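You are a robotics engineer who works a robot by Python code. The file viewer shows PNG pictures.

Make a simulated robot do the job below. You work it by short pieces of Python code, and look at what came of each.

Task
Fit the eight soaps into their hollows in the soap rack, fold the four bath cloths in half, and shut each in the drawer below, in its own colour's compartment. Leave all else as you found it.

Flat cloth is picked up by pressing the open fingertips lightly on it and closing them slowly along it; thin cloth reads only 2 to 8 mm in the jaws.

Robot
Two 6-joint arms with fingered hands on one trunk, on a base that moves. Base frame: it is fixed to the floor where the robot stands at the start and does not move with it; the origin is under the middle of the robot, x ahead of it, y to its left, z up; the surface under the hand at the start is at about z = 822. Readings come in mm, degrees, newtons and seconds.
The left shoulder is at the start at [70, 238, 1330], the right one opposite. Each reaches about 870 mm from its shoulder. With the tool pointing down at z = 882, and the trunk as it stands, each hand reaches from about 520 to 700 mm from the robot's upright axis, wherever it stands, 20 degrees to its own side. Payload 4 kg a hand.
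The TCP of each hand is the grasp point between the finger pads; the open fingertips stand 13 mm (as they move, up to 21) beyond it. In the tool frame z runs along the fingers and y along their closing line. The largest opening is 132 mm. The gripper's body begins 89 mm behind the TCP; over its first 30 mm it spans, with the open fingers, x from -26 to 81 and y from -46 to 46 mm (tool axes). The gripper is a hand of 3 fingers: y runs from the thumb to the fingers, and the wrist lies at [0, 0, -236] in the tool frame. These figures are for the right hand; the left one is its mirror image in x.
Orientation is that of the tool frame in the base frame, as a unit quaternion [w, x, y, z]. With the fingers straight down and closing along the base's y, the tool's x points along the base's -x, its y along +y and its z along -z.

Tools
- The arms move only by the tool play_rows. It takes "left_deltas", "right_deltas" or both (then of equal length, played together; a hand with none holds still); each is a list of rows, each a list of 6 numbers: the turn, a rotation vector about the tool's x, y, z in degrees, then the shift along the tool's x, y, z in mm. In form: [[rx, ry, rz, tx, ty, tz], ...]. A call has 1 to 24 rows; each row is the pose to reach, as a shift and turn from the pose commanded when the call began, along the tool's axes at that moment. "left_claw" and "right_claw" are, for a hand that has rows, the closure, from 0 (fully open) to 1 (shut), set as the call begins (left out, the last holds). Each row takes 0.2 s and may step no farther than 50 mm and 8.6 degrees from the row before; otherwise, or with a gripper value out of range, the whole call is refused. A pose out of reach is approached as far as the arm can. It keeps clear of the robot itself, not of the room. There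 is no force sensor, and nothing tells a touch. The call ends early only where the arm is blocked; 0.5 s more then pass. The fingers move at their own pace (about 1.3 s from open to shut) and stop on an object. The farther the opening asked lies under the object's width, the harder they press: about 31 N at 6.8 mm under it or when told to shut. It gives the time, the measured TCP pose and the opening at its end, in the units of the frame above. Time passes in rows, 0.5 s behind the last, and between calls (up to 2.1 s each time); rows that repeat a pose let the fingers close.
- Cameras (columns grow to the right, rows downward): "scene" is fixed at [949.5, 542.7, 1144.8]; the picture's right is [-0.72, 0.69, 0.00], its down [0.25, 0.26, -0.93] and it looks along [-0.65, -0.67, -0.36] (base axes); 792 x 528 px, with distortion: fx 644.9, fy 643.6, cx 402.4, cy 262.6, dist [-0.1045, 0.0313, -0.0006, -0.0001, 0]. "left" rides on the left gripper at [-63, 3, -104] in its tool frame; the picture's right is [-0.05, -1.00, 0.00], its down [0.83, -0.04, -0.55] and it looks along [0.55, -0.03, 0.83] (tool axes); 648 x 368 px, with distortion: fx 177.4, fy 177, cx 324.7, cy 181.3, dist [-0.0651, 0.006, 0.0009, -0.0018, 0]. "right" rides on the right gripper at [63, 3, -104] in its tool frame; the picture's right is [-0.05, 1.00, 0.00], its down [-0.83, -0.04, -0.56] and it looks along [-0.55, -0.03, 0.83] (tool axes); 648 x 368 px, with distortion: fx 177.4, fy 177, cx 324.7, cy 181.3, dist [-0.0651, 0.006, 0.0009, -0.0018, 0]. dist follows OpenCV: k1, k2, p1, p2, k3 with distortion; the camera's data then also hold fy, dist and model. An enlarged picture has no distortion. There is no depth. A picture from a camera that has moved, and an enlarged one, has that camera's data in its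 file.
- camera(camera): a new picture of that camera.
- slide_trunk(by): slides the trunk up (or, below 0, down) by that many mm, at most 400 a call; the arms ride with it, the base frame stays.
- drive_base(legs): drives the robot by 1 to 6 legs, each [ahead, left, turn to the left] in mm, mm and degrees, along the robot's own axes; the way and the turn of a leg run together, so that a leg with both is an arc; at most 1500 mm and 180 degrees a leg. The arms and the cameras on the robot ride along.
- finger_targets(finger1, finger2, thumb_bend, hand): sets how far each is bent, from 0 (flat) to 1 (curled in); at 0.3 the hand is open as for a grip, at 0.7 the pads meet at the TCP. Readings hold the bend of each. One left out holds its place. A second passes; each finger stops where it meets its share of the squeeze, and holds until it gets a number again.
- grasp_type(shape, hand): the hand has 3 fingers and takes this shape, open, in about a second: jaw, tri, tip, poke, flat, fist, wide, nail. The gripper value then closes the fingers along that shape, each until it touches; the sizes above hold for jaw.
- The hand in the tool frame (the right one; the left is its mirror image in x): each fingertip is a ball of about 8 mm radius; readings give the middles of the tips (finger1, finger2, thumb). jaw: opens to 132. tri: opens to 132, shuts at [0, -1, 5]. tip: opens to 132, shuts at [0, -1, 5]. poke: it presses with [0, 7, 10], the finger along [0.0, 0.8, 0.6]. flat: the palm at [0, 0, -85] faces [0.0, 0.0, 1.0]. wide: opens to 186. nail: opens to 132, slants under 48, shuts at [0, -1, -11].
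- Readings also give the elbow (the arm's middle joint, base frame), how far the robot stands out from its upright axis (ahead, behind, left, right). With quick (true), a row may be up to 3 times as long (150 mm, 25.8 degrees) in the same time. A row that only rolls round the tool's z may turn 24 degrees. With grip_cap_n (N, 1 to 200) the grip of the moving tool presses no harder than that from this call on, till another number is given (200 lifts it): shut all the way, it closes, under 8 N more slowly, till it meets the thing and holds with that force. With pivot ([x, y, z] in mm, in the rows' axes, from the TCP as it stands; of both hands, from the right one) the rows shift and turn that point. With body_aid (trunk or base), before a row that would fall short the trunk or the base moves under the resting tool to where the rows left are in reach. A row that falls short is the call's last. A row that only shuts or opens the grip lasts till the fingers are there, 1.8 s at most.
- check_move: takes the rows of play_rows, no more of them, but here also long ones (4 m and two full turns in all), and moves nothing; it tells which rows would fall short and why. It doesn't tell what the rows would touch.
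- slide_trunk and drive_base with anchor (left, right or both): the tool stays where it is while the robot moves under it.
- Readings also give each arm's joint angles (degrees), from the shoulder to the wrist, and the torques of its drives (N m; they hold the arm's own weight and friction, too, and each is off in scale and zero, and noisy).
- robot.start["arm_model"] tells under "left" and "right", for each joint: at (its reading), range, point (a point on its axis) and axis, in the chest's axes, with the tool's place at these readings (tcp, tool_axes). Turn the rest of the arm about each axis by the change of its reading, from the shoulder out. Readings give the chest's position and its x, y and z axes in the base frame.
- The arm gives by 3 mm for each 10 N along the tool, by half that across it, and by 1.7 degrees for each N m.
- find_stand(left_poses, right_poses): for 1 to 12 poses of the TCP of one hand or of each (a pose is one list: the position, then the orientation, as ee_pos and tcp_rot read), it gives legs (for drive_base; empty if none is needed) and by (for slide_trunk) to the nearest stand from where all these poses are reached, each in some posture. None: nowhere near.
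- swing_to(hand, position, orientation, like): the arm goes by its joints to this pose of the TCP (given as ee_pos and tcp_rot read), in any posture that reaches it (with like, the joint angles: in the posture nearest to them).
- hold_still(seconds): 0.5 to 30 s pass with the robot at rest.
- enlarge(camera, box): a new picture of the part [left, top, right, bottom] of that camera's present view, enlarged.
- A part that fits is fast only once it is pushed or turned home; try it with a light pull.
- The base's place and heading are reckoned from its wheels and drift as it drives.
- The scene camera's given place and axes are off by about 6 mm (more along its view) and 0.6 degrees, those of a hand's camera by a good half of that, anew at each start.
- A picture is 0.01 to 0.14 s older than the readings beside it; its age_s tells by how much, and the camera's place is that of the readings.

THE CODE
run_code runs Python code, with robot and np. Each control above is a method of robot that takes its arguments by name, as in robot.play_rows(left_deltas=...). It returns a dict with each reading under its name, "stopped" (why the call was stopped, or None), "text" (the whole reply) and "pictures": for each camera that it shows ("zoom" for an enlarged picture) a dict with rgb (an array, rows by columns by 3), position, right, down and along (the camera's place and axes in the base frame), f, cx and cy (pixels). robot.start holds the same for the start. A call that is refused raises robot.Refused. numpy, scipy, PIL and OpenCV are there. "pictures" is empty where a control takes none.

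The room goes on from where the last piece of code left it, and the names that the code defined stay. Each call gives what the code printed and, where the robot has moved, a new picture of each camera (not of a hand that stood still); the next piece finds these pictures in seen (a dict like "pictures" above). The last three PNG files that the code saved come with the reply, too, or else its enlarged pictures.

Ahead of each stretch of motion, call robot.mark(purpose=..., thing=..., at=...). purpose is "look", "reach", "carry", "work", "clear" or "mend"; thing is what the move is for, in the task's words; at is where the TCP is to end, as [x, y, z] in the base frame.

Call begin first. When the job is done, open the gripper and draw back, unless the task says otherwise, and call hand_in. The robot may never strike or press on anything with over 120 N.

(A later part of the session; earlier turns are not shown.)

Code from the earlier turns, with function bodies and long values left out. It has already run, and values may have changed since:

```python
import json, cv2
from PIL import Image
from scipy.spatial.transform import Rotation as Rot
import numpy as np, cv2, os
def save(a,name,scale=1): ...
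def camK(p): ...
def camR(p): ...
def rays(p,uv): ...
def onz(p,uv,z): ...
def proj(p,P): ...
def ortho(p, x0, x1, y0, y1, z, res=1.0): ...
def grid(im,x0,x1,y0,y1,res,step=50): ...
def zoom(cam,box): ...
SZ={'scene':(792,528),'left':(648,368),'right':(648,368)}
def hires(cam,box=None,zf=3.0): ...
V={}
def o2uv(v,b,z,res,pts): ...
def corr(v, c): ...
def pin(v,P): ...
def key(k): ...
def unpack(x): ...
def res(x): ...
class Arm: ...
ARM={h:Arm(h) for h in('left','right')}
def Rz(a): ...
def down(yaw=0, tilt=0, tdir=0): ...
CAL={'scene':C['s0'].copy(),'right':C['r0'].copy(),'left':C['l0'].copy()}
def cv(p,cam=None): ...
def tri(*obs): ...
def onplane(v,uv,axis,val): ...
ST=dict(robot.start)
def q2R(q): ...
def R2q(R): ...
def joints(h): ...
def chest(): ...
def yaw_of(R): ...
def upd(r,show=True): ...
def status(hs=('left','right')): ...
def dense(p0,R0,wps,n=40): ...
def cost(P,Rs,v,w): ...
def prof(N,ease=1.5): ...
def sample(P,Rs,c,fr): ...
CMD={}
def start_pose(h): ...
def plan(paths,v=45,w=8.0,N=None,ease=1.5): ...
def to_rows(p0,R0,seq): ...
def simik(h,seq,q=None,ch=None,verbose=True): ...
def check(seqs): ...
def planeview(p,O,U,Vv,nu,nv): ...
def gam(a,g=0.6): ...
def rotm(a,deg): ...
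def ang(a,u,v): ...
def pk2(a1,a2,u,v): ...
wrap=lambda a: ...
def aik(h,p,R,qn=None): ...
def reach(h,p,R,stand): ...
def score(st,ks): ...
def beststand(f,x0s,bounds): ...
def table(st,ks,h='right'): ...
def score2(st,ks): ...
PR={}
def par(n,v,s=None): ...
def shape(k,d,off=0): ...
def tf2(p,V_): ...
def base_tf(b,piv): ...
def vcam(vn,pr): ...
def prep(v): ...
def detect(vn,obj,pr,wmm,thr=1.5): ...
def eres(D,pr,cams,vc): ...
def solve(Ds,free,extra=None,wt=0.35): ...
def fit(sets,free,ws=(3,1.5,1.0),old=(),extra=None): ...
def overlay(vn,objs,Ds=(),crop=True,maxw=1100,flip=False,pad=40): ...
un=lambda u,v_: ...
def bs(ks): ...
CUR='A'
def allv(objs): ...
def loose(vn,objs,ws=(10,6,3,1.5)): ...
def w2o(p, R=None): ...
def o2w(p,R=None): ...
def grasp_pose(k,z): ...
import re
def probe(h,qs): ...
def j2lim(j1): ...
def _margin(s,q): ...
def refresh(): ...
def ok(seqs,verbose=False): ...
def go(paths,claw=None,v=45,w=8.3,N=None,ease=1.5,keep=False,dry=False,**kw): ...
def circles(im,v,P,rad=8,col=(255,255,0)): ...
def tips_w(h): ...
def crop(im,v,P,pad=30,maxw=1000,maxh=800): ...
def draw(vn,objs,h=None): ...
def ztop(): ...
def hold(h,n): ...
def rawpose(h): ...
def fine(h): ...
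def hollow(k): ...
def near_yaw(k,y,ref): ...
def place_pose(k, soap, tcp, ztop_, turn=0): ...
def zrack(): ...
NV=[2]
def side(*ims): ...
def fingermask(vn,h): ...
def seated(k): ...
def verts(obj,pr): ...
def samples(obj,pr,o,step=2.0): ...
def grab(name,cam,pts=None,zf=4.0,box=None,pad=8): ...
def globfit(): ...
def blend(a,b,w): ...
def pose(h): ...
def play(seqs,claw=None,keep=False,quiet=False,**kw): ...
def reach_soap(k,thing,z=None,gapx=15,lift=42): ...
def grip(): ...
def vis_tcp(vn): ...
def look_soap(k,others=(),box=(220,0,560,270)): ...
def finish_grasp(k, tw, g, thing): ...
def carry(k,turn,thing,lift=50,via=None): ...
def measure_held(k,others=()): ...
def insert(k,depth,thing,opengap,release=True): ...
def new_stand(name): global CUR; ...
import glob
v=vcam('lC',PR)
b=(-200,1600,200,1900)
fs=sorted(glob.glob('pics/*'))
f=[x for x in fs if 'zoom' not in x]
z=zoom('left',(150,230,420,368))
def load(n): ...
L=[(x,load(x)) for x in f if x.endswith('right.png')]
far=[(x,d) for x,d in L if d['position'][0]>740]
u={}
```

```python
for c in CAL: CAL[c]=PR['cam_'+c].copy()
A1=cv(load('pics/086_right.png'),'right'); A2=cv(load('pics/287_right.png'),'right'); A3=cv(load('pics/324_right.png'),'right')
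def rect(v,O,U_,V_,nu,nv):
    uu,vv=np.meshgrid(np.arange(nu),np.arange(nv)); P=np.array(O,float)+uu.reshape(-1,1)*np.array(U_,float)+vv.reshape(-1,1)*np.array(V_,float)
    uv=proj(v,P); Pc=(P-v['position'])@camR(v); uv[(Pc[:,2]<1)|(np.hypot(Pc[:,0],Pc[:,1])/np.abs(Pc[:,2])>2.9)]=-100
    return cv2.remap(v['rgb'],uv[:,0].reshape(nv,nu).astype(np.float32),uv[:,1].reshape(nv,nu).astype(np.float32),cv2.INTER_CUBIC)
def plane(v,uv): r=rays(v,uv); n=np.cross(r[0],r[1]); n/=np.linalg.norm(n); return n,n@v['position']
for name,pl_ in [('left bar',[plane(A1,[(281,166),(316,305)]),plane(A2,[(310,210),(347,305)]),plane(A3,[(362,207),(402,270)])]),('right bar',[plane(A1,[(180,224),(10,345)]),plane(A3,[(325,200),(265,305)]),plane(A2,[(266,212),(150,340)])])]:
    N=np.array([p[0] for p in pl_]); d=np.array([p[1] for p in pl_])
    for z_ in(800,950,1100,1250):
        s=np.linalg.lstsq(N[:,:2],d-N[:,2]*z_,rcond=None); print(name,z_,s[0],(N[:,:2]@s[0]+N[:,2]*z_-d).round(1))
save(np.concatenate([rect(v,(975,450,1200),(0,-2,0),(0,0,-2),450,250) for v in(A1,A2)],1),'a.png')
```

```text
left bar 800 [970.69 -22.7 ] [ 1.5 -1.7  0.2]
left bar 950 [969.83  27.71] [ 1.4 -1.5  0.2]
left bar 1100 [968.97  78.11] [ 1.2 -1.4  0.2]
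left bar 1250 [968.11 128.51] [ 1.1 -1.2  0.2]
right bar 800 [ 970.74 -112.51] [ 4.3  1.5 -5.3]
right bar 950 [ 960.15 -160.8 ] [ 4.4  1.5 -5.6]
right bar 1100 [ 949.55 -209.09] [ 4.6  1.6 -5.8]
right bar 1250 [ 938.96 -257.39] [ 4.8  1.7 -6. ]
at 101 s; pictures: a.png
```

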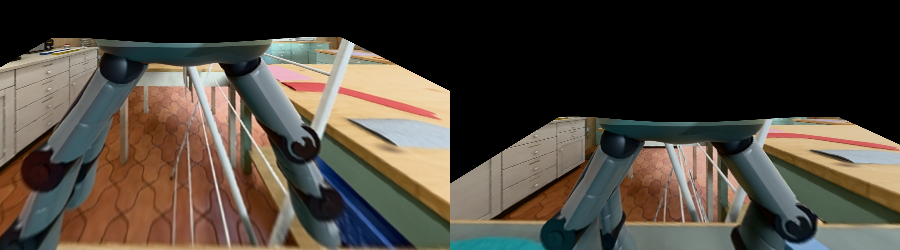

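```python
def foldR(h,tx,ty,yaw=-90):
    # tx: fingers lean away from the robot; ty: fingers lean toward the other hand
    s=1 if h=='right' else -1
    return Rot.from_euler('x',s*ty,degrees=True).as_matrix()@Rot.from_euler('y',-tx,degrees=True).as_matrix()@down(yaw)
print(foldR('right',20,10)[:,2])
for T in (-60,-20,20,60,100):
    row=[]
    for x in range(500,680,20):
        row.append('%d:%.0f'%(x,reach('right',(x,-100,838),foldR('right',0,0),(0,0,0,T))[1]))
    print(T,' '.join(row))
for T,x0 in((0,610),(30,590),(60,570)):
    print('T',T,'x0',x0)
    for dx,z in((0,838),(20,885),(55,925),(110,945),(165,925),(205,880),(215,850)):
        o=[]
        for tx in(0,20,40,60):
            ty=next((t for t in range(0,50,1) if reach('right',(x0-dx,-100,z),foldR('right',tx,t),(0,0,0,T))[1]>2),None); o.append((tx,ty))
        print('  ',dx,z,o)
```

```text
[ 0.34  0.16 -0.93]
-60 500:-12 520:-9 540:-7 560:-4 580:-0 600:2 620:5 640:8 660:3
-20 500:-10 520:-8 540:-6 560:-3 580:0 600:3 620:6 640:6 660:-99
20 500:-8 520:-7 540:-5 560:-2 580:2 600:4 620:7 640:-99 660:-99
60 500:-7 520:-5 540:-3 560:0 580:3 600:6 620:-99 640:-99 660:-99
100 500:-5 520:-3 540:-1 560:3 580:2 600:-99 620:-99 640:-99 660:-99
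T 0 x0 610
   0 838 [(0, 0), (20, 17), (40, 26), (60, 39)]
   20 885 [(0, 3), (20, 21), (40, 29), (60, 46)]
   55 925 [(0, 13), (20, 25), (40, 33), (60, None)]
   110 945 [(0, 30), (20, 28), (40, 37), (60, None)]
   165 925 [(0, 30), (20, 30), (40, 39), (60, None)]
   205 880 [(0, 25), (20, 30), (40, 39), (60, None)]
   215 850 [(0, 25), (20, 29), (40, 38), (60, None)]
T 30 x0 590
   0 838 [(0, 0), (20, 18), (40, 25), (60, 37)]
   20 885 [(0, 8), (20, 22), (40, 29), (60, 44)]
   55 925 [(0, 17), (20, 25), (40, 33), (60, None)]
   110 945 [(0, 23), (20, 28), (40, 37), (60, None)]
   165 925 [(0, 25), (20, 30), (40, 38), (60, None)]
   205 880 [(0, 25), (20, 29), (40, 38), (60, None)]
   215 850 [(0, 25), (20, 28), (40, 37), (60, None)]
T 60 x0 570
   0 838 [(0, 1), (20, 19), (40, 25), (60, 35)]
   20 885 [(0, 13), (20, 22), (40, 29), (60, 43)]
   55 925 [(0, 19), (20, 25), (40, 33), (60, None)]
   110 945 [(0, 23), (20, 28), (40, 36), (60, None)]
   165 925 [(0, 25), (20, 29), (40, 38), (60, None)]
   205 880 [(0, 25), (20, 29), (40, 37), (60, None)]
   215 850 [(0, 24), (20, 28), (40, 36), (60, None)]
at 101 s; pictures: none, as the robot has not moved
```

```python
v=vcam('lC',PR); b=(860,920,70,630)
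a=grid(ortho(v,*b,827.5,0.5),*b,0.5,20)
b=(860,920,70,200); c=grid(ortho(vcam('s0',PR),*b,827.5,0.25),*b,0.25,20)
save(np.concatenate([a,np.pad(c,((0,0),(0,a.shape[1]-c.shape[1]),(0,0)))]),'a.png')
for T in (10,25,40,55):
    print(T,[(x,[round(float(reach(h,(x,s*100,z),foldR(h,0,0),(0,0,0,T))[1]),1) for h,s in(('right',-1),('left',1)) for z in(836,865)]) for x in(585,595,605,615)])
```

```text
10 [(585, [2.1, 1.1, 1.9, 1.0]), (595, [3.4, 2.5, 3.3, 2.3]), (605, [4.8, 3.8, 4.7, 3.7]), (615, [6.3, 5.2, 6.2, 5.1])]
25 [(585, [2.6, 1.6, 2.5, 1.4]), (595, [4.0, 2.9, 3.9, 2.8]), (605, [5.5, 4.3, 5.4, 4.1]), (615, [7.1, 5.7, 6.9, 5.6])]
40 [(585, [3.3, 2.1, 3.2, 2.0]), (595, [4.7, 3.4, 4.6, 3.3]), (605, [6.3, 4.8, 6.2, 4.7]), (615, [3.1, 6.4, 2.6, 6.3])]
55 [(585, [4.0, 2.7, 3.9, 2.5]), (595, [5.6, 4.0, 5.5, 3.9]), (605, [4.0, 5.5, 3.6, 5.4]), (615, [-99.0, 7.0, -99.0, 6.7])]
at 101 s; pictures: a.png
```

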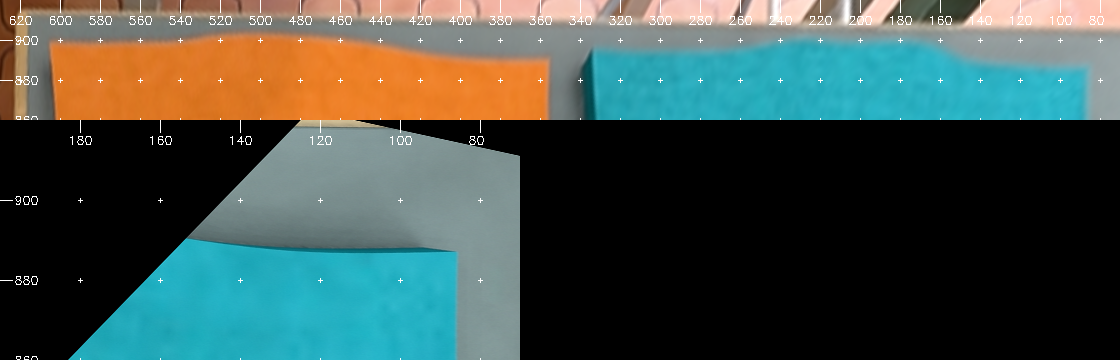

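```python
pr_,Rr_=start_pose('right'); pl_,Rl_=start_pose('left'); print(pr_,pl_)
paths={'right':[(pr_+[0,0,18],Rr_),(pr_+[15,0,42],Rr_),(pr_+[70,2,55],Rr_),((720,25,925),down(-92)),((815,85,935),down(-92)),((872,128,938),down(-92))],
       'left':[((600,505,955),down(-178,8,0)),((730,440,940),down(-130,4,0)),((825,372,938),down(-103)),((880,330,938),down(-92))]}
pl=go(paths,dry=True,v=46)
```

```text
[409.8    2.16 857.92] [528.12 526.09 996.39]
right n 16 ik err 0.0 margins [ 14.   0.  12. 153.  12. 160.] max step 10 end q [ 39. -14.  48. -11. -88.  12.]
left n 16 ik err 0.0 margins [ 32.   1.   4. 138.  13.  86.] max step 13 end q [ 42. -14.  43. -10. -86.   8.]
left hand would fall short: row 12, 13, 14, 15, 16 (row 12: the arm would meet the robot's body; short by 10.0 mm and 2.0 degrees; another posture of the arm reaches the last pose; with body_aid the robot looks for a place from which the rows are in reach)
left fingertips at the last pose, as now bent (base frame): [[955.0, 316.0, 932.0], [955.0, 340.0, 932.0], [806.0, 333.0, 933.0]]
right fingertips at the last pose, as now bent (base frame): [[910.0, 140.0, 935.0], [910.0, 116.0, 935.0], [831.0, 130.0, 935.0]]
Traceback (most recent call last):
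  File "code61", line 5, in <module>
    pl=go(paths,dry=True,v=46)
  File "code30", line 15, in go
    if not ok(pl): raise RuntimeError('path not in reach')
                   ^^^^^^^^^^^^^^^^^^^^^^^^^^^^^^^^^^^^^^^
RuntimeError: path not in reach
at 101 s; pictures: scene
```

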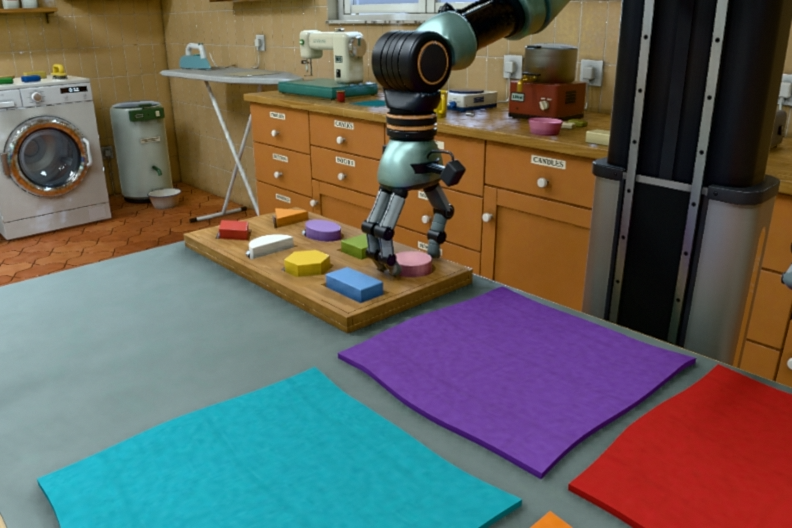

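```python
q=joints('left'); cp,cR=chest()
for p_,R_ in plan(paths,46,8.3)['left']:
    q,e=ARM['left'].ik(cR.T@(p_-cp),cR.T@R_,q); print(p_.round(0),q.round(1))
for h in('left','right'):
  q0=joints(h); o=[]
  for j1,j4 in [(50,30),(45,35),(40,45),(35,55),(30,60),(25,65),(15,70),(-10,95),(-30,115)]:
    j2s=np.arange(-4,-24,-1.0)
    qs=[[(q0[0]+j1)/2,15,(q0[2]+j4)/2,10,-95,q0[5]/2],[j1,8,j4,0,-(j1+j4),0]]+[[j1,j2,j4,0,-(j1+j4),0] for j2 in j2s]
    t=probe(h,qs); m=re.search(r'fall short: row (\d+)',t); k=int(m.group(1)) if m else None
    o.append((j1,float(j2s[k-4]) if k and k>3 else k))
  print(h,o)
save(np.zeros((8,8,3)),'a.png')
```

```text
[537. 524. 992.] [-34.2  34.4 139.5  25.5 -93.2 -86.4]
[554. 519. 982.] [-30.3  27.2 136.3  21.6 -95.5 -86.1]
[575. 512. 970.] [-26.1  20.3 132.1  17.1 -96.7 -84. ]
[596. 506. 957.] [-22.3  15.  127.8  13.1 -96.6 -80.4]
[617. 496. 953.] [-17.7   9.7 124.    8.7 -98.6 -76.2]
[639. 485. 950.] [ -13.1    5.1  120.1    4.6 -100.3  -71.1]
[661. 475. 948.] [  -8.7    1.6  115.8    1.2 -101.2  -65.1]
[682. 464. 946.] [  -4.4   -1.2  111.2   -1.6 -101.6  -58.3]
[704. 453. 943.] [  -0.2   -3.4  106.3   -3.7 -101.5  -50.8]
[725. 442. 941.] [   4.    -5.   101.1   -5.1 -101.   -42.8]
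[752. 424. 940.] [   9.4   -7.6   94.    -7.8 -100.4  -34.5]
[779. 405. 939.] [ 15.4  -9.8  85.6  -9.9 -99.3 -25.3]
[807. 385. 938.] [ 21.8 -11.3  76.  -10.7 -97.5 -15.4]
[838. 362. 938.] [ 29.3 -12.5  64.2 -10.9 -94.1  -5.1]
[866. 341. 938.] [ 37.  -13.5  51.2 -10.7 -89.1   3.5]
[880. 330. 938.] [ 41.8 -13.9  42.8 -10.3 -85.7   8.1]
left [(50, -18.0), (45, -17.0), (40, -15.0), (35, -14.0), (30, -12.0), (25, -11.0), (15, -9.0), (-10, -9.0), (-30, -8.0)]
right [(50, -20.0), (45, -19.0), (40, -18.0), (35, -16.0), (30, -14.0), (25, -13.0), (15, -11.0), (-10, -11.0), (-30, -11.0)]
at 101 s; pictures: scene, a.png
```

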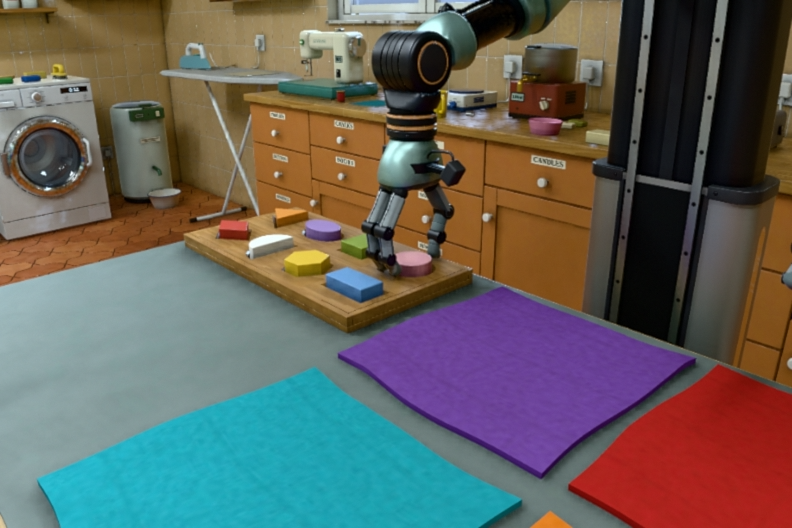

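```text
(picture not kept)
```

```python
J2={'left':([-50,-30,-10,15,25,30,35,40,45,50,60],[-9,-8,-9,-9,-11,-12,-14,-15,-17,-18,-21]),'right':([-50,-35,-25,15,25,30,35,40,45,50,60],[-11.5,-9.5,-11,-11,-12.5,-14,-16,-18,-19,-20,-23])}
def _margin(s,q):
    m=np.minimum(q-s.rng[:,0],s.rng[:,1]-q); m[1]=min(m[1],q[1]-np.interp(q[0],*J2[s.h])); return m
Arm.margin=_margin
def pickscore(st,G,yaw=-92):
    return [round(float(reach(h,(*G[h],z),down(yaw),st)[1]),1) for h in G for z in(836,865)]
G={'right':(851,111),'left':(859,309)}
for st in [(252,203,0,30),(248,203,0,30),(250,205,0,35),(245,205,0,20),(248,226,-2,30),(245,226,-2,25)]: print(st,pickscore(st,G))
```

```text
(252, 203, 0, 30) [3.7, 2.4, 3.1, 1.6]
(248, 203, 0, 30) [4.2, 3.1, 3.9, 2.3]
(250, 205, 0, 35) [4.3, 3.1, 3.8, 2.1]
(245, 205, 0, 20) [4.3, 3.2, 3.8, 2.3]
(248, 226, -2, 30) [4.8, 3.6, 3.2, 1.6]
(245, 226, -2, 25) [4.9, 3.8, 3.5, 2.0]
at 101 s; pictures: none, as the robot has not moved
```

```python
paths={'right':[(pr_+[0,0,18],Rr_),(pr_+[15,0,42],Rr_),(pr_+[70,2,55],Rr_),((720,25,925),down(-92)),((805,75,938),down(-92)),((864,122,946),down(-92))],
       'left':[((600,510,955),down(-178,8,0)),((730,460,944),down(-130,4,0)),((820,398,944),down(-103)),((872,354,946),down(-92))]}
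pl=go(paths,dry=True,v=46)
robot.mark(purpose='reach',thing='teal bath cloth',at=[851,111,867])
r=play(pl,claw={'left':1-46/132}); assert not r['stopped']
r=upd(robot.drive_base(legs=[[-33,-26,0]])); r=upd(robot.slide_trunk(by=-79)); CMD.clear(); status()
```

```text
right n 16 ik err 0.0 margins [ 14.   1.  12. 153.  12. 162.] max step 9 end q [ 36. -14.  54. -11. -91.  10.]
left n 16 ik err 0.0 margins [ 32.   2.   5. 138.  13.  86.] max step 11 end q [ 38. -12.  52. -10. -90.   5.]
right at [863.36 122.48 947.76] err [-0.6  0.5  1.8] [ 0.2 -0.2 -0.1] gap 61.5
left at [874.14 354.09 945.23] err [ 2.1  0.1 -0.8] [ 0.   0.2 -0.1] gap 45.9
left [841.05 327.85 867.16] yaw -92.1 z [-0.  0. -1.] gap 45.6 q [ 36.3 -12.7  54.8 -10.3 -91.7   5.1]
right [829.83  96.37 868.34] yaw -92.1 z [ 0.  0. -1.] gap 61.5 q [ 33.4 -14.7  59.1 -12.1 -92.8   9.6]
t 108.6 base [243.7, 199.1, -0.0] chest z 1359.6
at 109 s; pictures: scene, right, left
```

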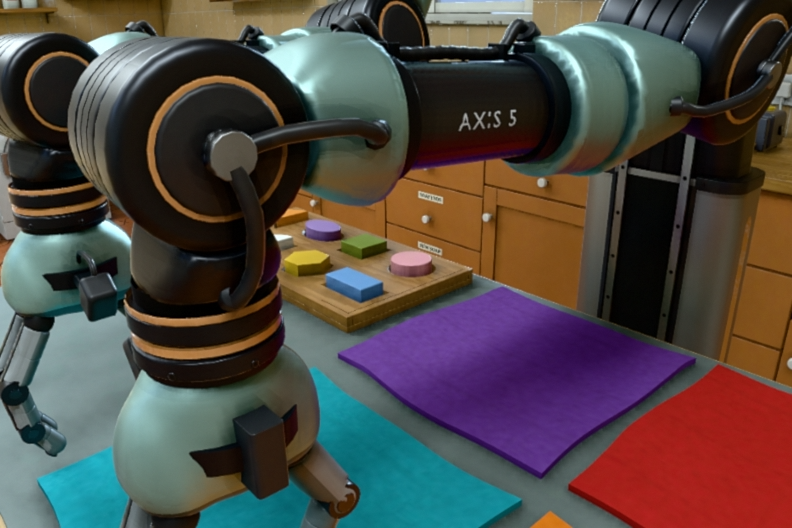

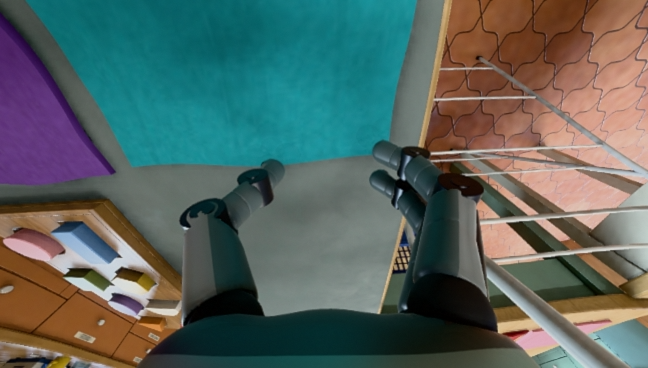

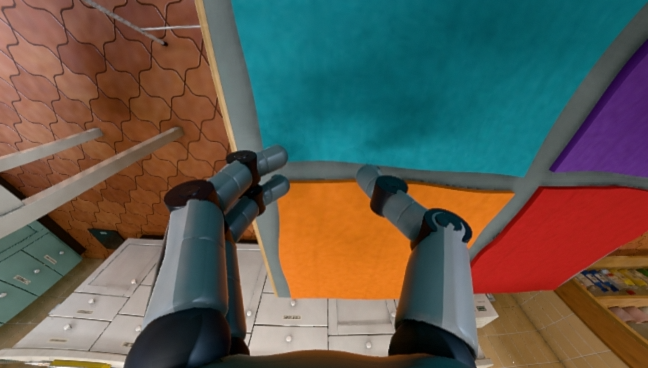

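```python
new_stand('C')
grab('rC','right',box=(0,0,470,330),zf=2.5); V['rC']['mask']=fingermask('rC','right')
grab('lC2','left',box=(180,0,648,300),zf=2.5)
ro=[('rack','')]+[('top',k,'in_'+k) for k in('blue','pink','yellow','green')]
fit({'rC':ro},['st_C'],ws=(6,3,1.5)); print(PR['st_C'])
def topview(vn,b,z,res,h=None,step=20):
    im=grid(ortho(vcam(vn,PR),*b,z,res),*b,res,step)
    if h:
        for t in tips_w(h): cv2.circle(im,(int((b[3]-t[1])/res),int((b[1]-t[0])/res)),int(8/res),(255,255,0),1)
    return im
save(side(topview('lC2',(610,930,220,400),827.5,.4,'left'),topview('rC',(610,930,40,220),827.5,.4,'right')),'a.png')
```

```text
rC n 444 median |e| mm 0.38 in0.5 0.63
[ 2.13 -0.78 -0.07]
at 109 s; pictures: a.png
```

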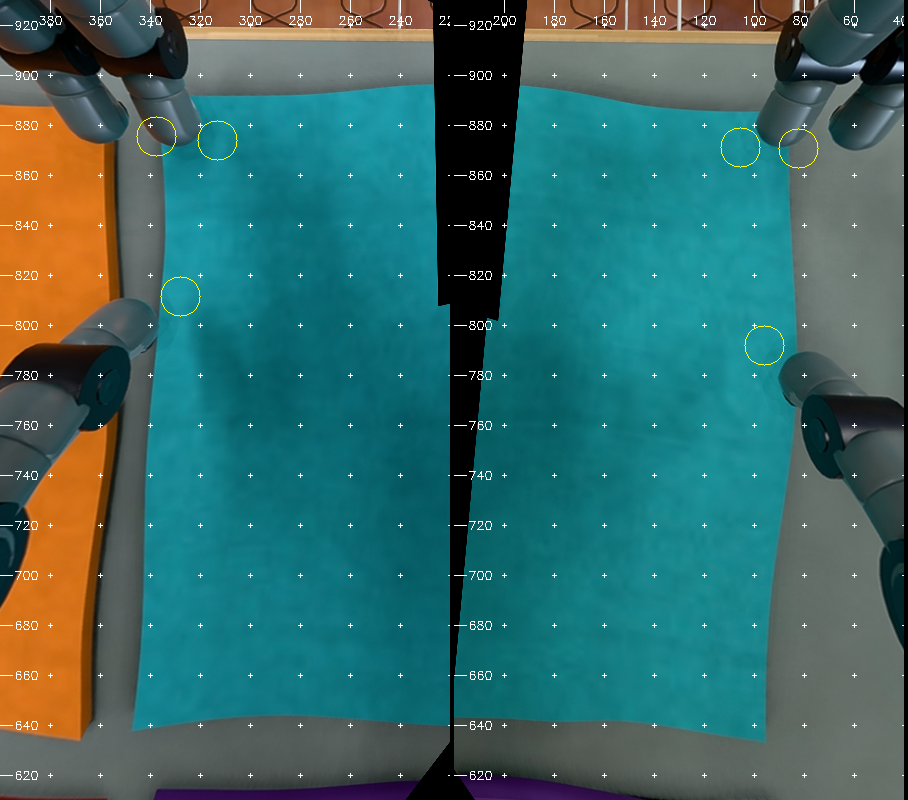

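```python
def hz(h): return pose(h)[0][2]
def brief():
    for h in('left','right'): print(h,'tcp',pose(h)[0],'cmd',start_pose(h)[0],'gap',ST[h+'_finger_gap'],'tips',ST[h+'_fingertips'],'tq',ST[h+'_joint torques'])
brief()
GP={'right':w2o((850,111,837),down(-91.5)),'left':w2o((856,309,837),down(-91.5))}
robot.mark(purpose='reach',thing='teal bath cloth',at=GP['right'][0].tolist())
r=go({h:[(GP[h][0]+[0,0,13],GP[h][1]),GP[h]] for h in GP},v=12,claw={'right':1-46/132},keep=True); brief()
```

```text
left tcp [841.05 327.85 867.16] cmd [841.05 327.85 867.16] gap 45.6 tips [[-12.0, 30.9, 5.0], [12.1, 31.7, 3.9], [0.2, -31.8, 3.2]] tq [15.67, -2.85, -0.12, 6.01, 0.09, 0.09, 0.04]
right tcp [829.83  96.37 868.34] cmd [829.83  96.37 868.34] gap 61.5 tips [[11.9, 38.6, 4.6], [-11.2, 39.2, 5.3], [-0.5, -40.1, 4.1]] tq [15.02, -2.89, 0.2, 4.89, 0.25, 0.13, 0.02]
right n 6 ik err 0.0 margins [101.   1.  36. 152.  24. 159.] max step 5 end q [ 42. -15.  38. -11. -81.  13.]
left n 6 ik err 0.0 margins [103.   2.  35. 154.  25. 163.] max step 4 end q [ 43. -13.  37.  -9. -81.   9.]
right at [848.51 112.34 839.42] err [ 0.5 -0.2  2.4] [ 0.2 -0.3 -0.2] gap 46.9
left at [854.42 308.81 838.53] err [ 0.7 -1.7  1.5] [-0.  -0.3 -0.2] gap 46.2
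left tcp [854.42 308.81 838.53] cmd [853.74 310.52 837.  ] gap 46.2 tips [[-12.0, 30.9, 5.0], [12.1, 31.7, 3.9], [0.2, -31.8, 3.2]] tq [12.66, -3.05, -0.53, 4.65, -0.06, 0.14, -0.03]
right tcp [848.51 112.34 839.42] cmd [847.97 112.51 837.  ] gap 46.9 tips [[12.1, 31.0, 5.3], [-11.9, 31.2, 5.1], [-0.1, -31.3, 3.8]] tq [14.86, -2.57, 0.33, 4.26, 0.36, 0.2, 0.04]
at 110 s; pictures: scene, right, left
```

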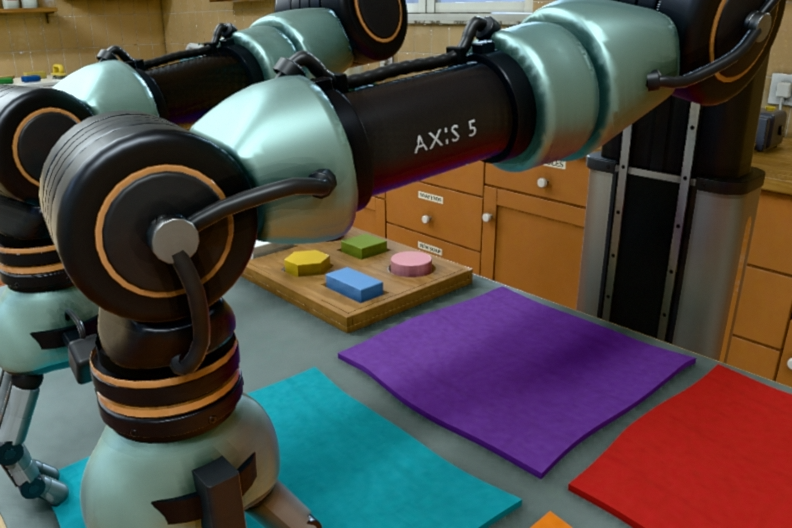

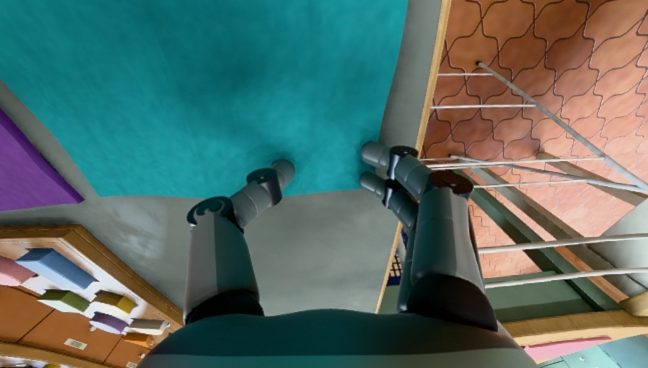

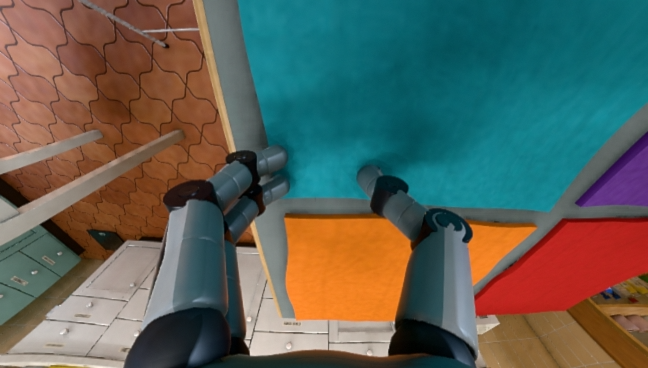

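```python
def handzoom(hs=('right','left'),box=(235,105,425,213),scene=None,name='a.png'):
    ims=[zoom(h,box)['rgb'] for h in hs]
    im=side(*ims) if len(ims)>1 else ims[0]
    save(im,name)
    if scene is not None: save(zoom('scene',scene)['rgb'],'b.png')
handzoom(scene=(0,425,155,528))
```

```text
at 110 s; pictures: a.png, b.png
```

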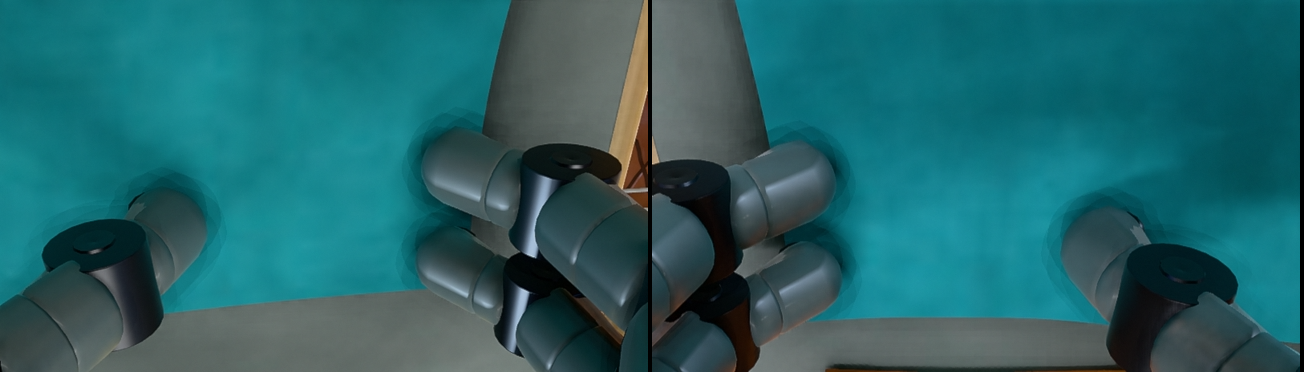

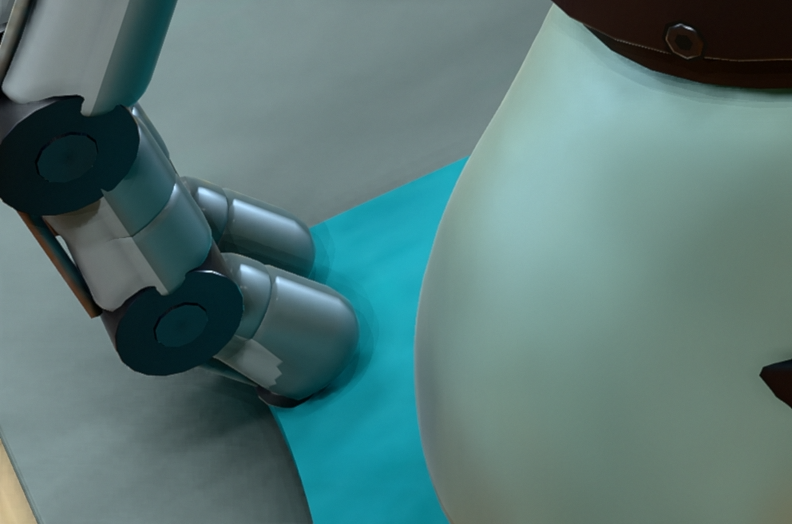

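```python
robot.mark(purpose='work',thing='teal bath cloth',at=(GP['right'][0]-[0,0,1]).tolist())
GP={'right':(GP['right'][0]-[0,0,1.5],down(-91.5,1.3,0)),'left':(GP['left'][0]-[0,0,0.5],down(-91.5,1.3,0))}
r=go({h:[GP[h]] for h in GP},keep=True); brief()
r=play({h:[GP[h]] for h in GP},claw={'left':1,'right':1},keep=True,grip_cap_n=5); print(ST['time_s']); brief()
handzoom(scene=(0,425,155,528))
```

```text
right n 1 ik err 0.0 margins [107.   4.  37. 153.  35. 159.] max step 0 end q [ 41. -14.  39. -11. -80.  13.]
left n 1 ik err 0.0 margins [109.   3.  36. 154.  35. 163.] max step 0 end q [ 43. -13.  38. -10. -80.   9.]
right at [848.2 112.1 838.6] err [ 0.2 -0.4  3.1] [-0.1  0.1 -0.1] gap 45.2
left at [852.84 308.87 839.82] err [-0.9 -1.6  3.3] [ 0.  -0.3 -0.1] gap 45.7
left tcp [852.84 308.87 839.82] cmd [853.74 310.52 836.5 ] gap 45.7 tips [[-12.0, 30.9, 5.0], [12.1, 31.7, 3.9], [0.0, -31.2, 4.3]] tq [12.65, -3.53, -0.42, 3.97, 0.29, 0.31, -0.04]
right tcp [848.2 112.1 838.6] cmd [847.97 112.51 835.5 ] gap 45.2 tips [[11.5, 29.8, 4.8], [-12.2, 30.3, 4.7], [-0.1, -31.3, 3.8]] tq [13.98, -2.82, -0.08, 3.89, 0.35, 0.48, 0.08]
right at [848.64 112.88 839.16] err [0.7 0.4 3.7] [-0.1  0.2 -0. ] gap 38.4
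left at [853.49 308.89 840.48] err [-0.2 -1.6  4. ] [ 0.1 -0.2  0. ] gap 39.0
111.7
left tcp [853.49 308.89 840.48] cmd [853.74 310.52 836.5 ] gap 39.0 tips [[-11.9, 27.2, 5.7], [11.3, 26.4, 4.7], [-0.7, -30.9, 4.5]] tq [12.47, -3.11, -0.54, 4.08, 0.12, 0.28, -0.06]
right tcp [848.64 112.88 839.16] cmd [847.97 112.51 835.5 ] gap 38.4 tips [[11.1, 23.6, 5.8], [-11.9, 24.2, 5.1], [-0.1, -31.3, 3.8]] tq [13.27, -3.03, 0.12, 3.73, 0.42, 0.35, 0.05]
at 112 s; pictures: scene, right, left, a.png, b.png
```

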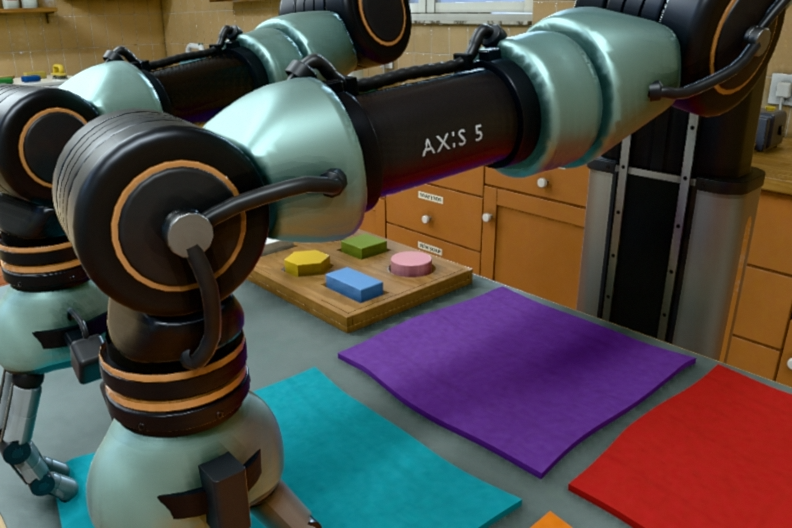

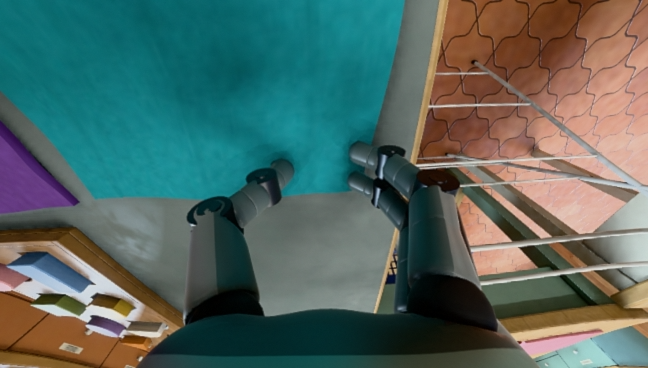

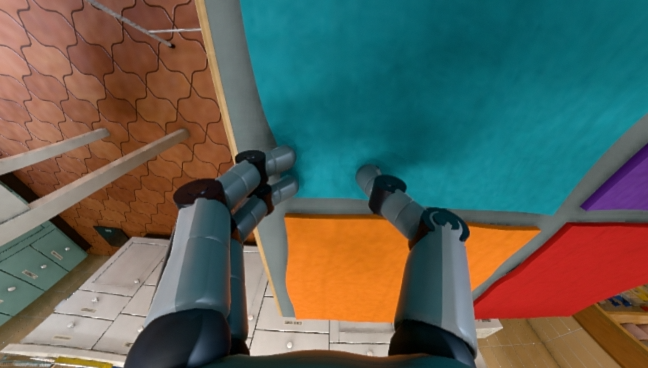

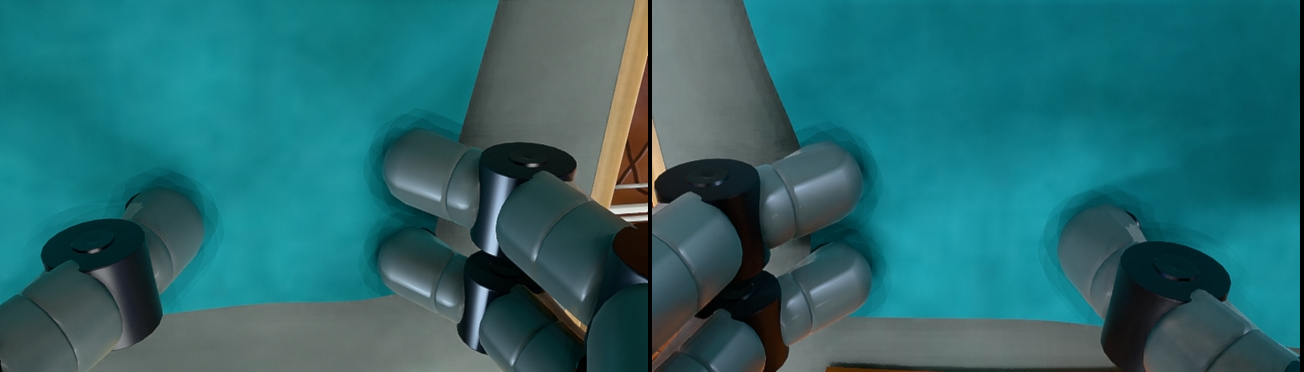

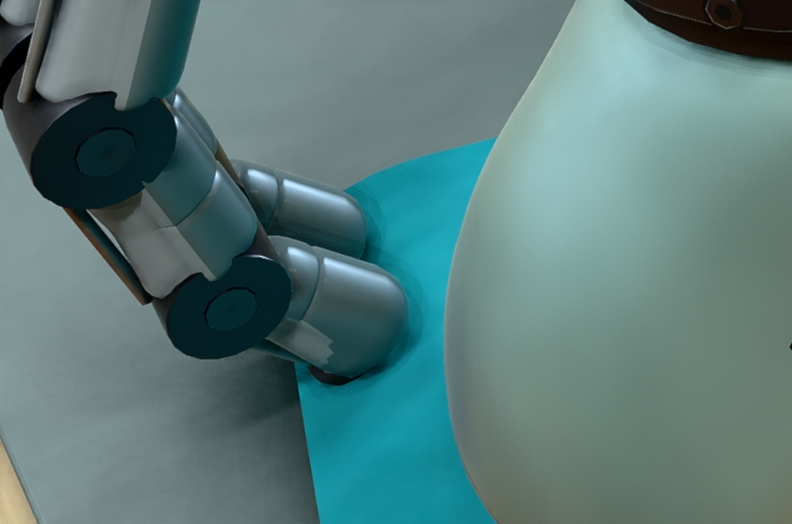

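```python
for gp in(26,14):
    r=play({h:[GP[h]] for h in GP},claw={h:1-gp/132 for h in GP},keep=True,grip_cap_n=30,quiet=True); print(ST['time_s'],ST['left_finger_gap'],ST['right_finger_gap'])
r=play({h:[GP[h]] for h in GP},claw={h:1 for h in GP},keep=True); brief()
handzoom(scene=(0,425,155,528))
```

```text
112.8 16.8 16.8
113.6 10.9 14.0
right at [849.61 112.47 840.29] err [ 1.6 -0.   4.8] [-0.2 -0.1 -0.1] gap 1.8
left at [854.02 309.06 837.47] err [ 0.3 -1.5  1. ] [ 0.  -0.3 -0. ] gap 9.2
left tcp [854.02 309.06 837.47] cmd [853.74 310.52 836.5 ] gap 9.2 tips [[-11.2, 5.5, 3.3], [12.1, 5.3, 3.3], [0.4, -10.5, 1.5]] tq [13.64, -2.8, -0.59, 5.4, -0.28, -0.17, -0.06]
right tcp [849.61 112.47 840.29] cmd [847.97 112.51 835.5 ] gap 1.8 tips [[12.1, 10.7, 6.6], [-10.9, 8.5, 6.0], [0.5, -15.0, 4.7]] tq [11.06, -2.25, -0.16, 3.09, 0.09, 0.05, 0.0]
at 115 s; pictures: scene, right, left, a.png, b.png
```

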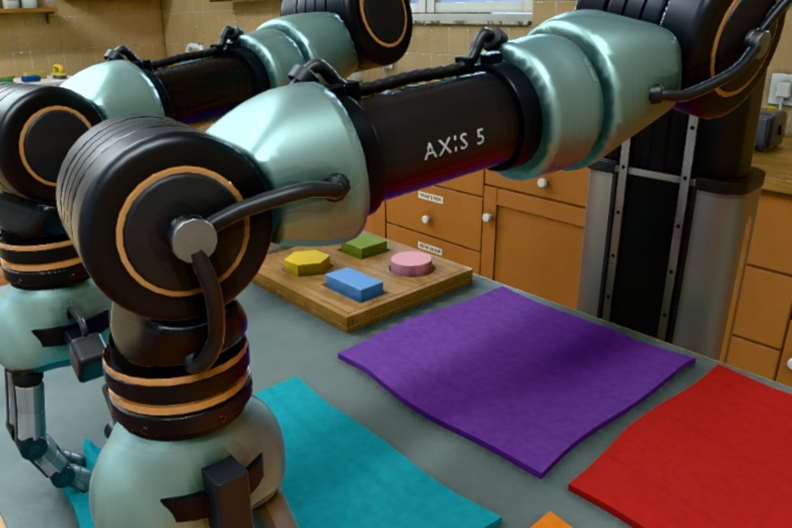

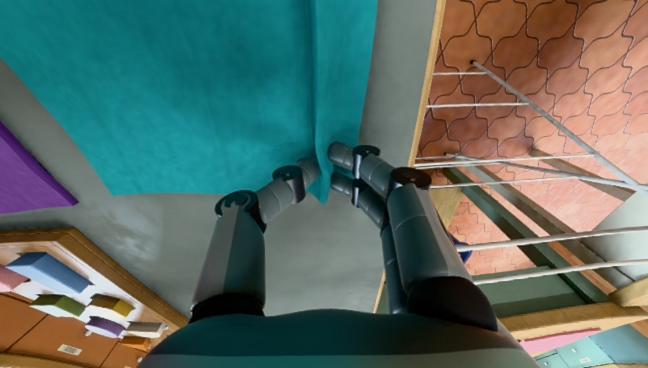

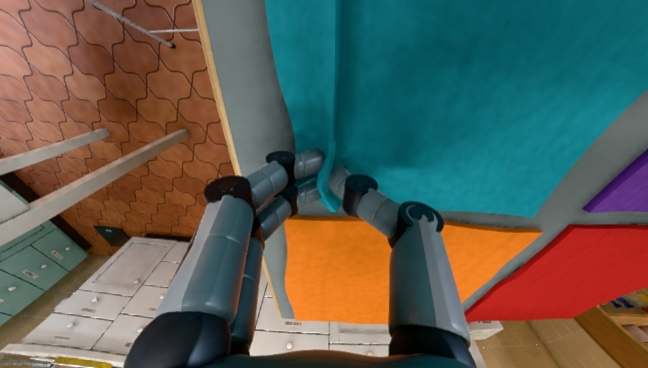

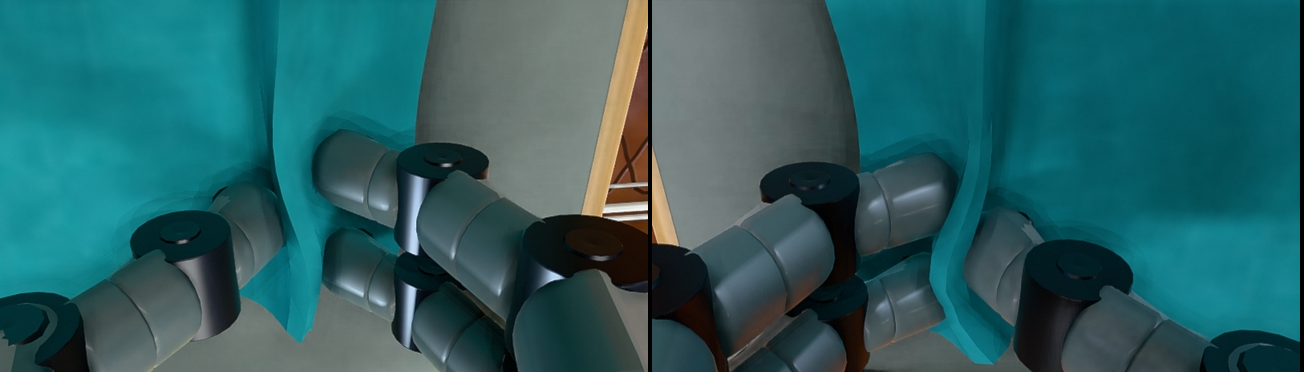

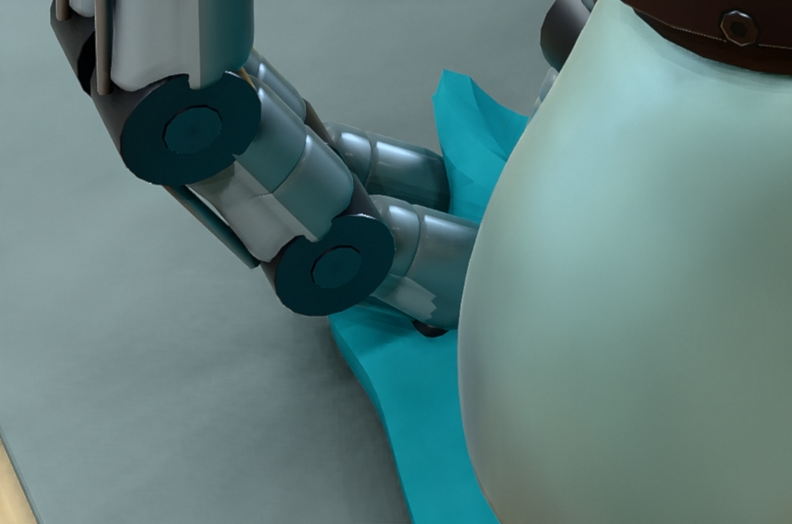

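```python
def snap(h,name=None,box=None,zf=2.0):
    NV[0]+=1; n=name or '%s%d'%(h[0],NV[0]); grab(n,h,box=box or (0,0,*SZ[h]),zf=zf); return n
def now(h):
    p=dict(robot.camera(camera=h)['pictures'][h]); p['cam']=h; V['tmp_'+h]=p
    if h!='scene': p['stand']=CUR
    return vcam('tmp_'+h,PR)
print(onz(now('right'),[(112,193)],827.5),onz(now('left'),[(535,217)],827.5),onz(now('scene'),[(297,377),(500,515)],827.5))
def arc(P0,P1,H,tilt,yaw=-91.5,n=12,zend=None,tx=0):
    # P0,P1: dict hand -> TCP at start, end (reckoned frame)
    out={}
    for h in P0:
        w=[]
        for s in np.linspace(0,1,n+1)[1:]:
            a=np.pi*s; fx=0.5*(1-np.cos(a))*0.6+0.4*s; fz=0.6*np.sin(a)+0.4*(1-abs(2*s-1))
            p=P0[h]+(P1[h]-P0[h])*fx; p[2]=P0[h][2]+(P1[h][2]-P0[h][2])*s+H*fz
            dx=np.linalg.norm((p-P0[h])[:2]); t=np.interp(dx,[0,8,20,40,60,110,160],[0,2,8,15,19,24,26])*tilt[h]
            w.append((p,foldR(h,1.3+tx*s,t,yaw)))
        out[h]=w
    return out
P0={h:GP[h][0]+[0,0,4] for h in GP}; P1={'right':w2o((711,116,850)),'left':w2o((716,315,850))}
W=arc(P0,P1,56,{'right':1.0,'left':1.08})
pl=go({h:[(P0[h],GP[h][1])]+W[h] for h in W},v=18,w=5,dry=True)
```

```text
[[657.35 100.22 827.5 ]] [[659.06 348.49 827.5 ]] [[657.85  99.24 827.5 ]
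 [664.81 344.49 827.5 ]]
right n 13 ik err 0.0 margins [ 74.   2.  40. 147.  14. 159.] max step 9 end q [  8.  -8.  90.  17. -96.   5.]
left n 13 ik err 0.0 margins [ 75.   2.  39. 139.  14. 164.] max step 9 end q [  9.  -3.  89.  25. -95.   2.]
at 115 s; pictures: scene
```

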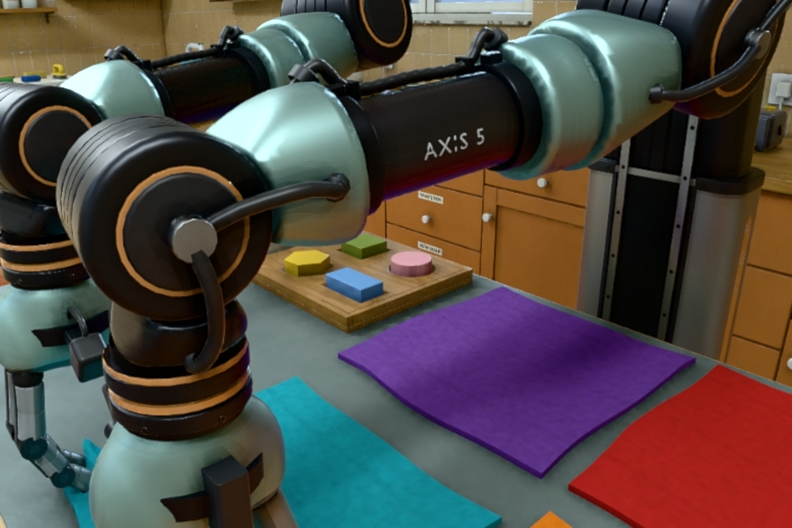

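```python
P1={'right':w2o((715,118,854)),'left':w2o((719,316,854))}
W=arc(P0,P1,54,{'right':0.98,'left':1.04})
robot.mark(purpose='work',thing='teal bath cloth',at=P1['right'].tolist())
r=go({h:[(P0[h],GP[h][1])]+W[h] for h in W},v=16,w=4.5,claw={'left':1,'right':1}); brief()
save(zoom('scene',(60,300,460,528))['rgb'],'b.png')
```

```text
right n 14 ik err 0.0 margins [ 74.   1.  39. 149.  14. 159.] max step 8 end q [  8.  -9.  90.  15. -96.   5.]
left n 14 ik err 0.0 margins [ 75.   2.  39. 141.  14. 164.] max step 8 end q [  9.  -3.  89.  23. -96.   2.]
right at [711.66 118.85 855.14] err [-1.3 -0.5  1.1] [-0.2 -0.   0.1] gap 0.3
left at [716.03 317.9  853.94] err [-0.7  0.5 -0.1] [-0.2 -0.1 -0. ] gap 8.9
left tcp [716.03 317.9  853.94] cmd [716.38 317.62 853.97] gap 8.9 tips [[-12.4, 4.7, 2.8], [12.1, 5.3, 3.3], [0.4, -10.5, 1.5]] tq [9.62, 0.19, -0.49, 6.24, -0.28, 0.0, -0.03]
right tcp [711.66 118.85 855.14] cmd [712.31 119.1  854.57] gap 0.3 tips [[11.9, 3.1, 4.7], [-12.0, 3.1, 3.7], [0.2, -11.3, 4.3]] tq [9.42, -1.6, 0.03, 4.9, -0.23, 0.24, -0.01]
at 118 s; pictures: scene, right, left, b.png
```

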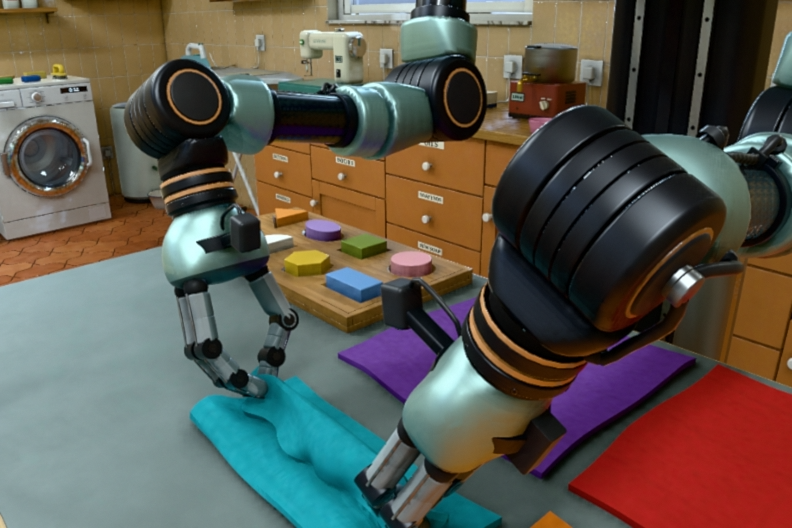

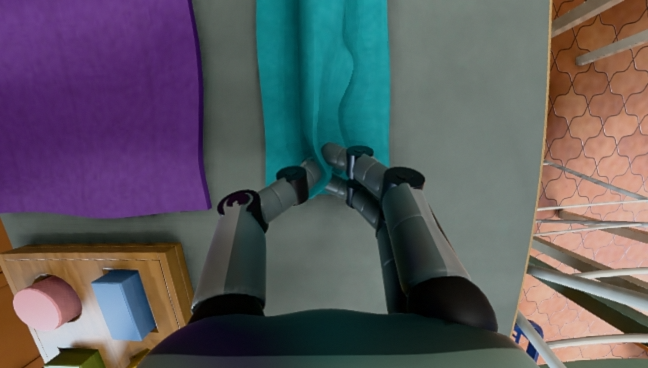

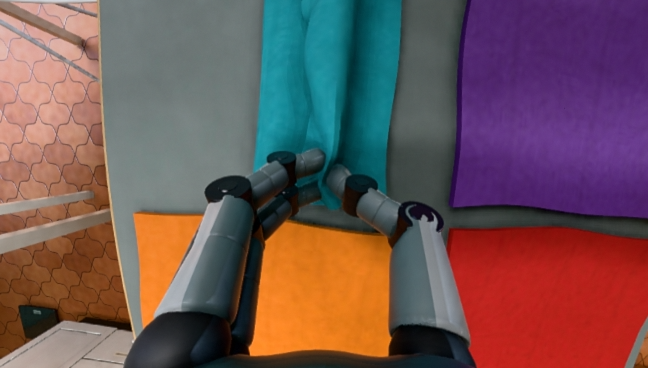

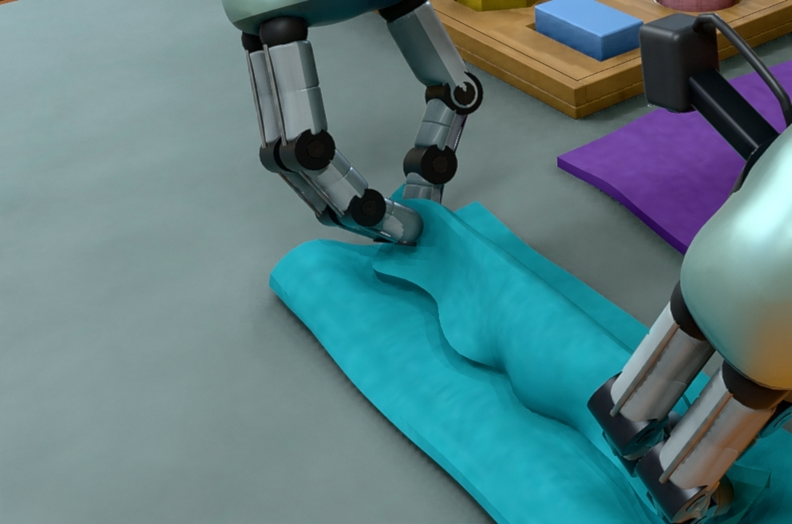

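```python
robot.mark(purpose='clear',thing='teal bath cloth',at=(start_pose('right')[0]-[20,0,0]).tolist())
r=go({h:[(start_pose(h)[0]-[20,0,0],start_pose(h)[1])] for h in('left','right')},N=3,claw={'left':1-70/132,'right':1-70/132}); brief()
save(zoom('scene',(60,300,460,528))['rgb'],'b.png')
```

```text
left n 3 ik err 0.0 margins [ 72.   6.  50. 141.  18. 170.] max step 2 end q [  6.  -3.  94.  23. -97.   2.]
right n 3 ik err 0.0 margins [ 71.   1.  50. 149.  18. 167.] max step 2 end q [  5. -10.  94.  15. -97.   5.]
left at [696.56 316.81 853.55] err [ 0.2 -0.8 -0.4] [-0. -0.  0.] gap 69.8
right at [692.08 117.82 854.69] err [-0.2 -1.3  0.1] [-0.1 -0.   0. ] gap 70.6
left tcp [696.56 316.81 853.55] cmd [696.47 317.22 853.76] gap 69.8 tips [[-11.7, 43.1, 5.7], [12.0, 42.7, 4.8], [0.6, -44.9, 4.0]] tq [8.25, -1.87, -0.31, 6.56, 0.45, 0.07, -0.07]
right tcp [692.08 117.82 854.69] cmd [692.2  118.46 854.63] gap 70.6 tips [[11.9, 43.0, 4.9], [-11.4, 42.7, 4.4], [-0.5, -43.7, 3.4]] tq [7.89, -2.69, -0.12, 5.48, 0.57, 0.06, 0.02]
at 120 s; pictures: scene, right, left, b.png
```

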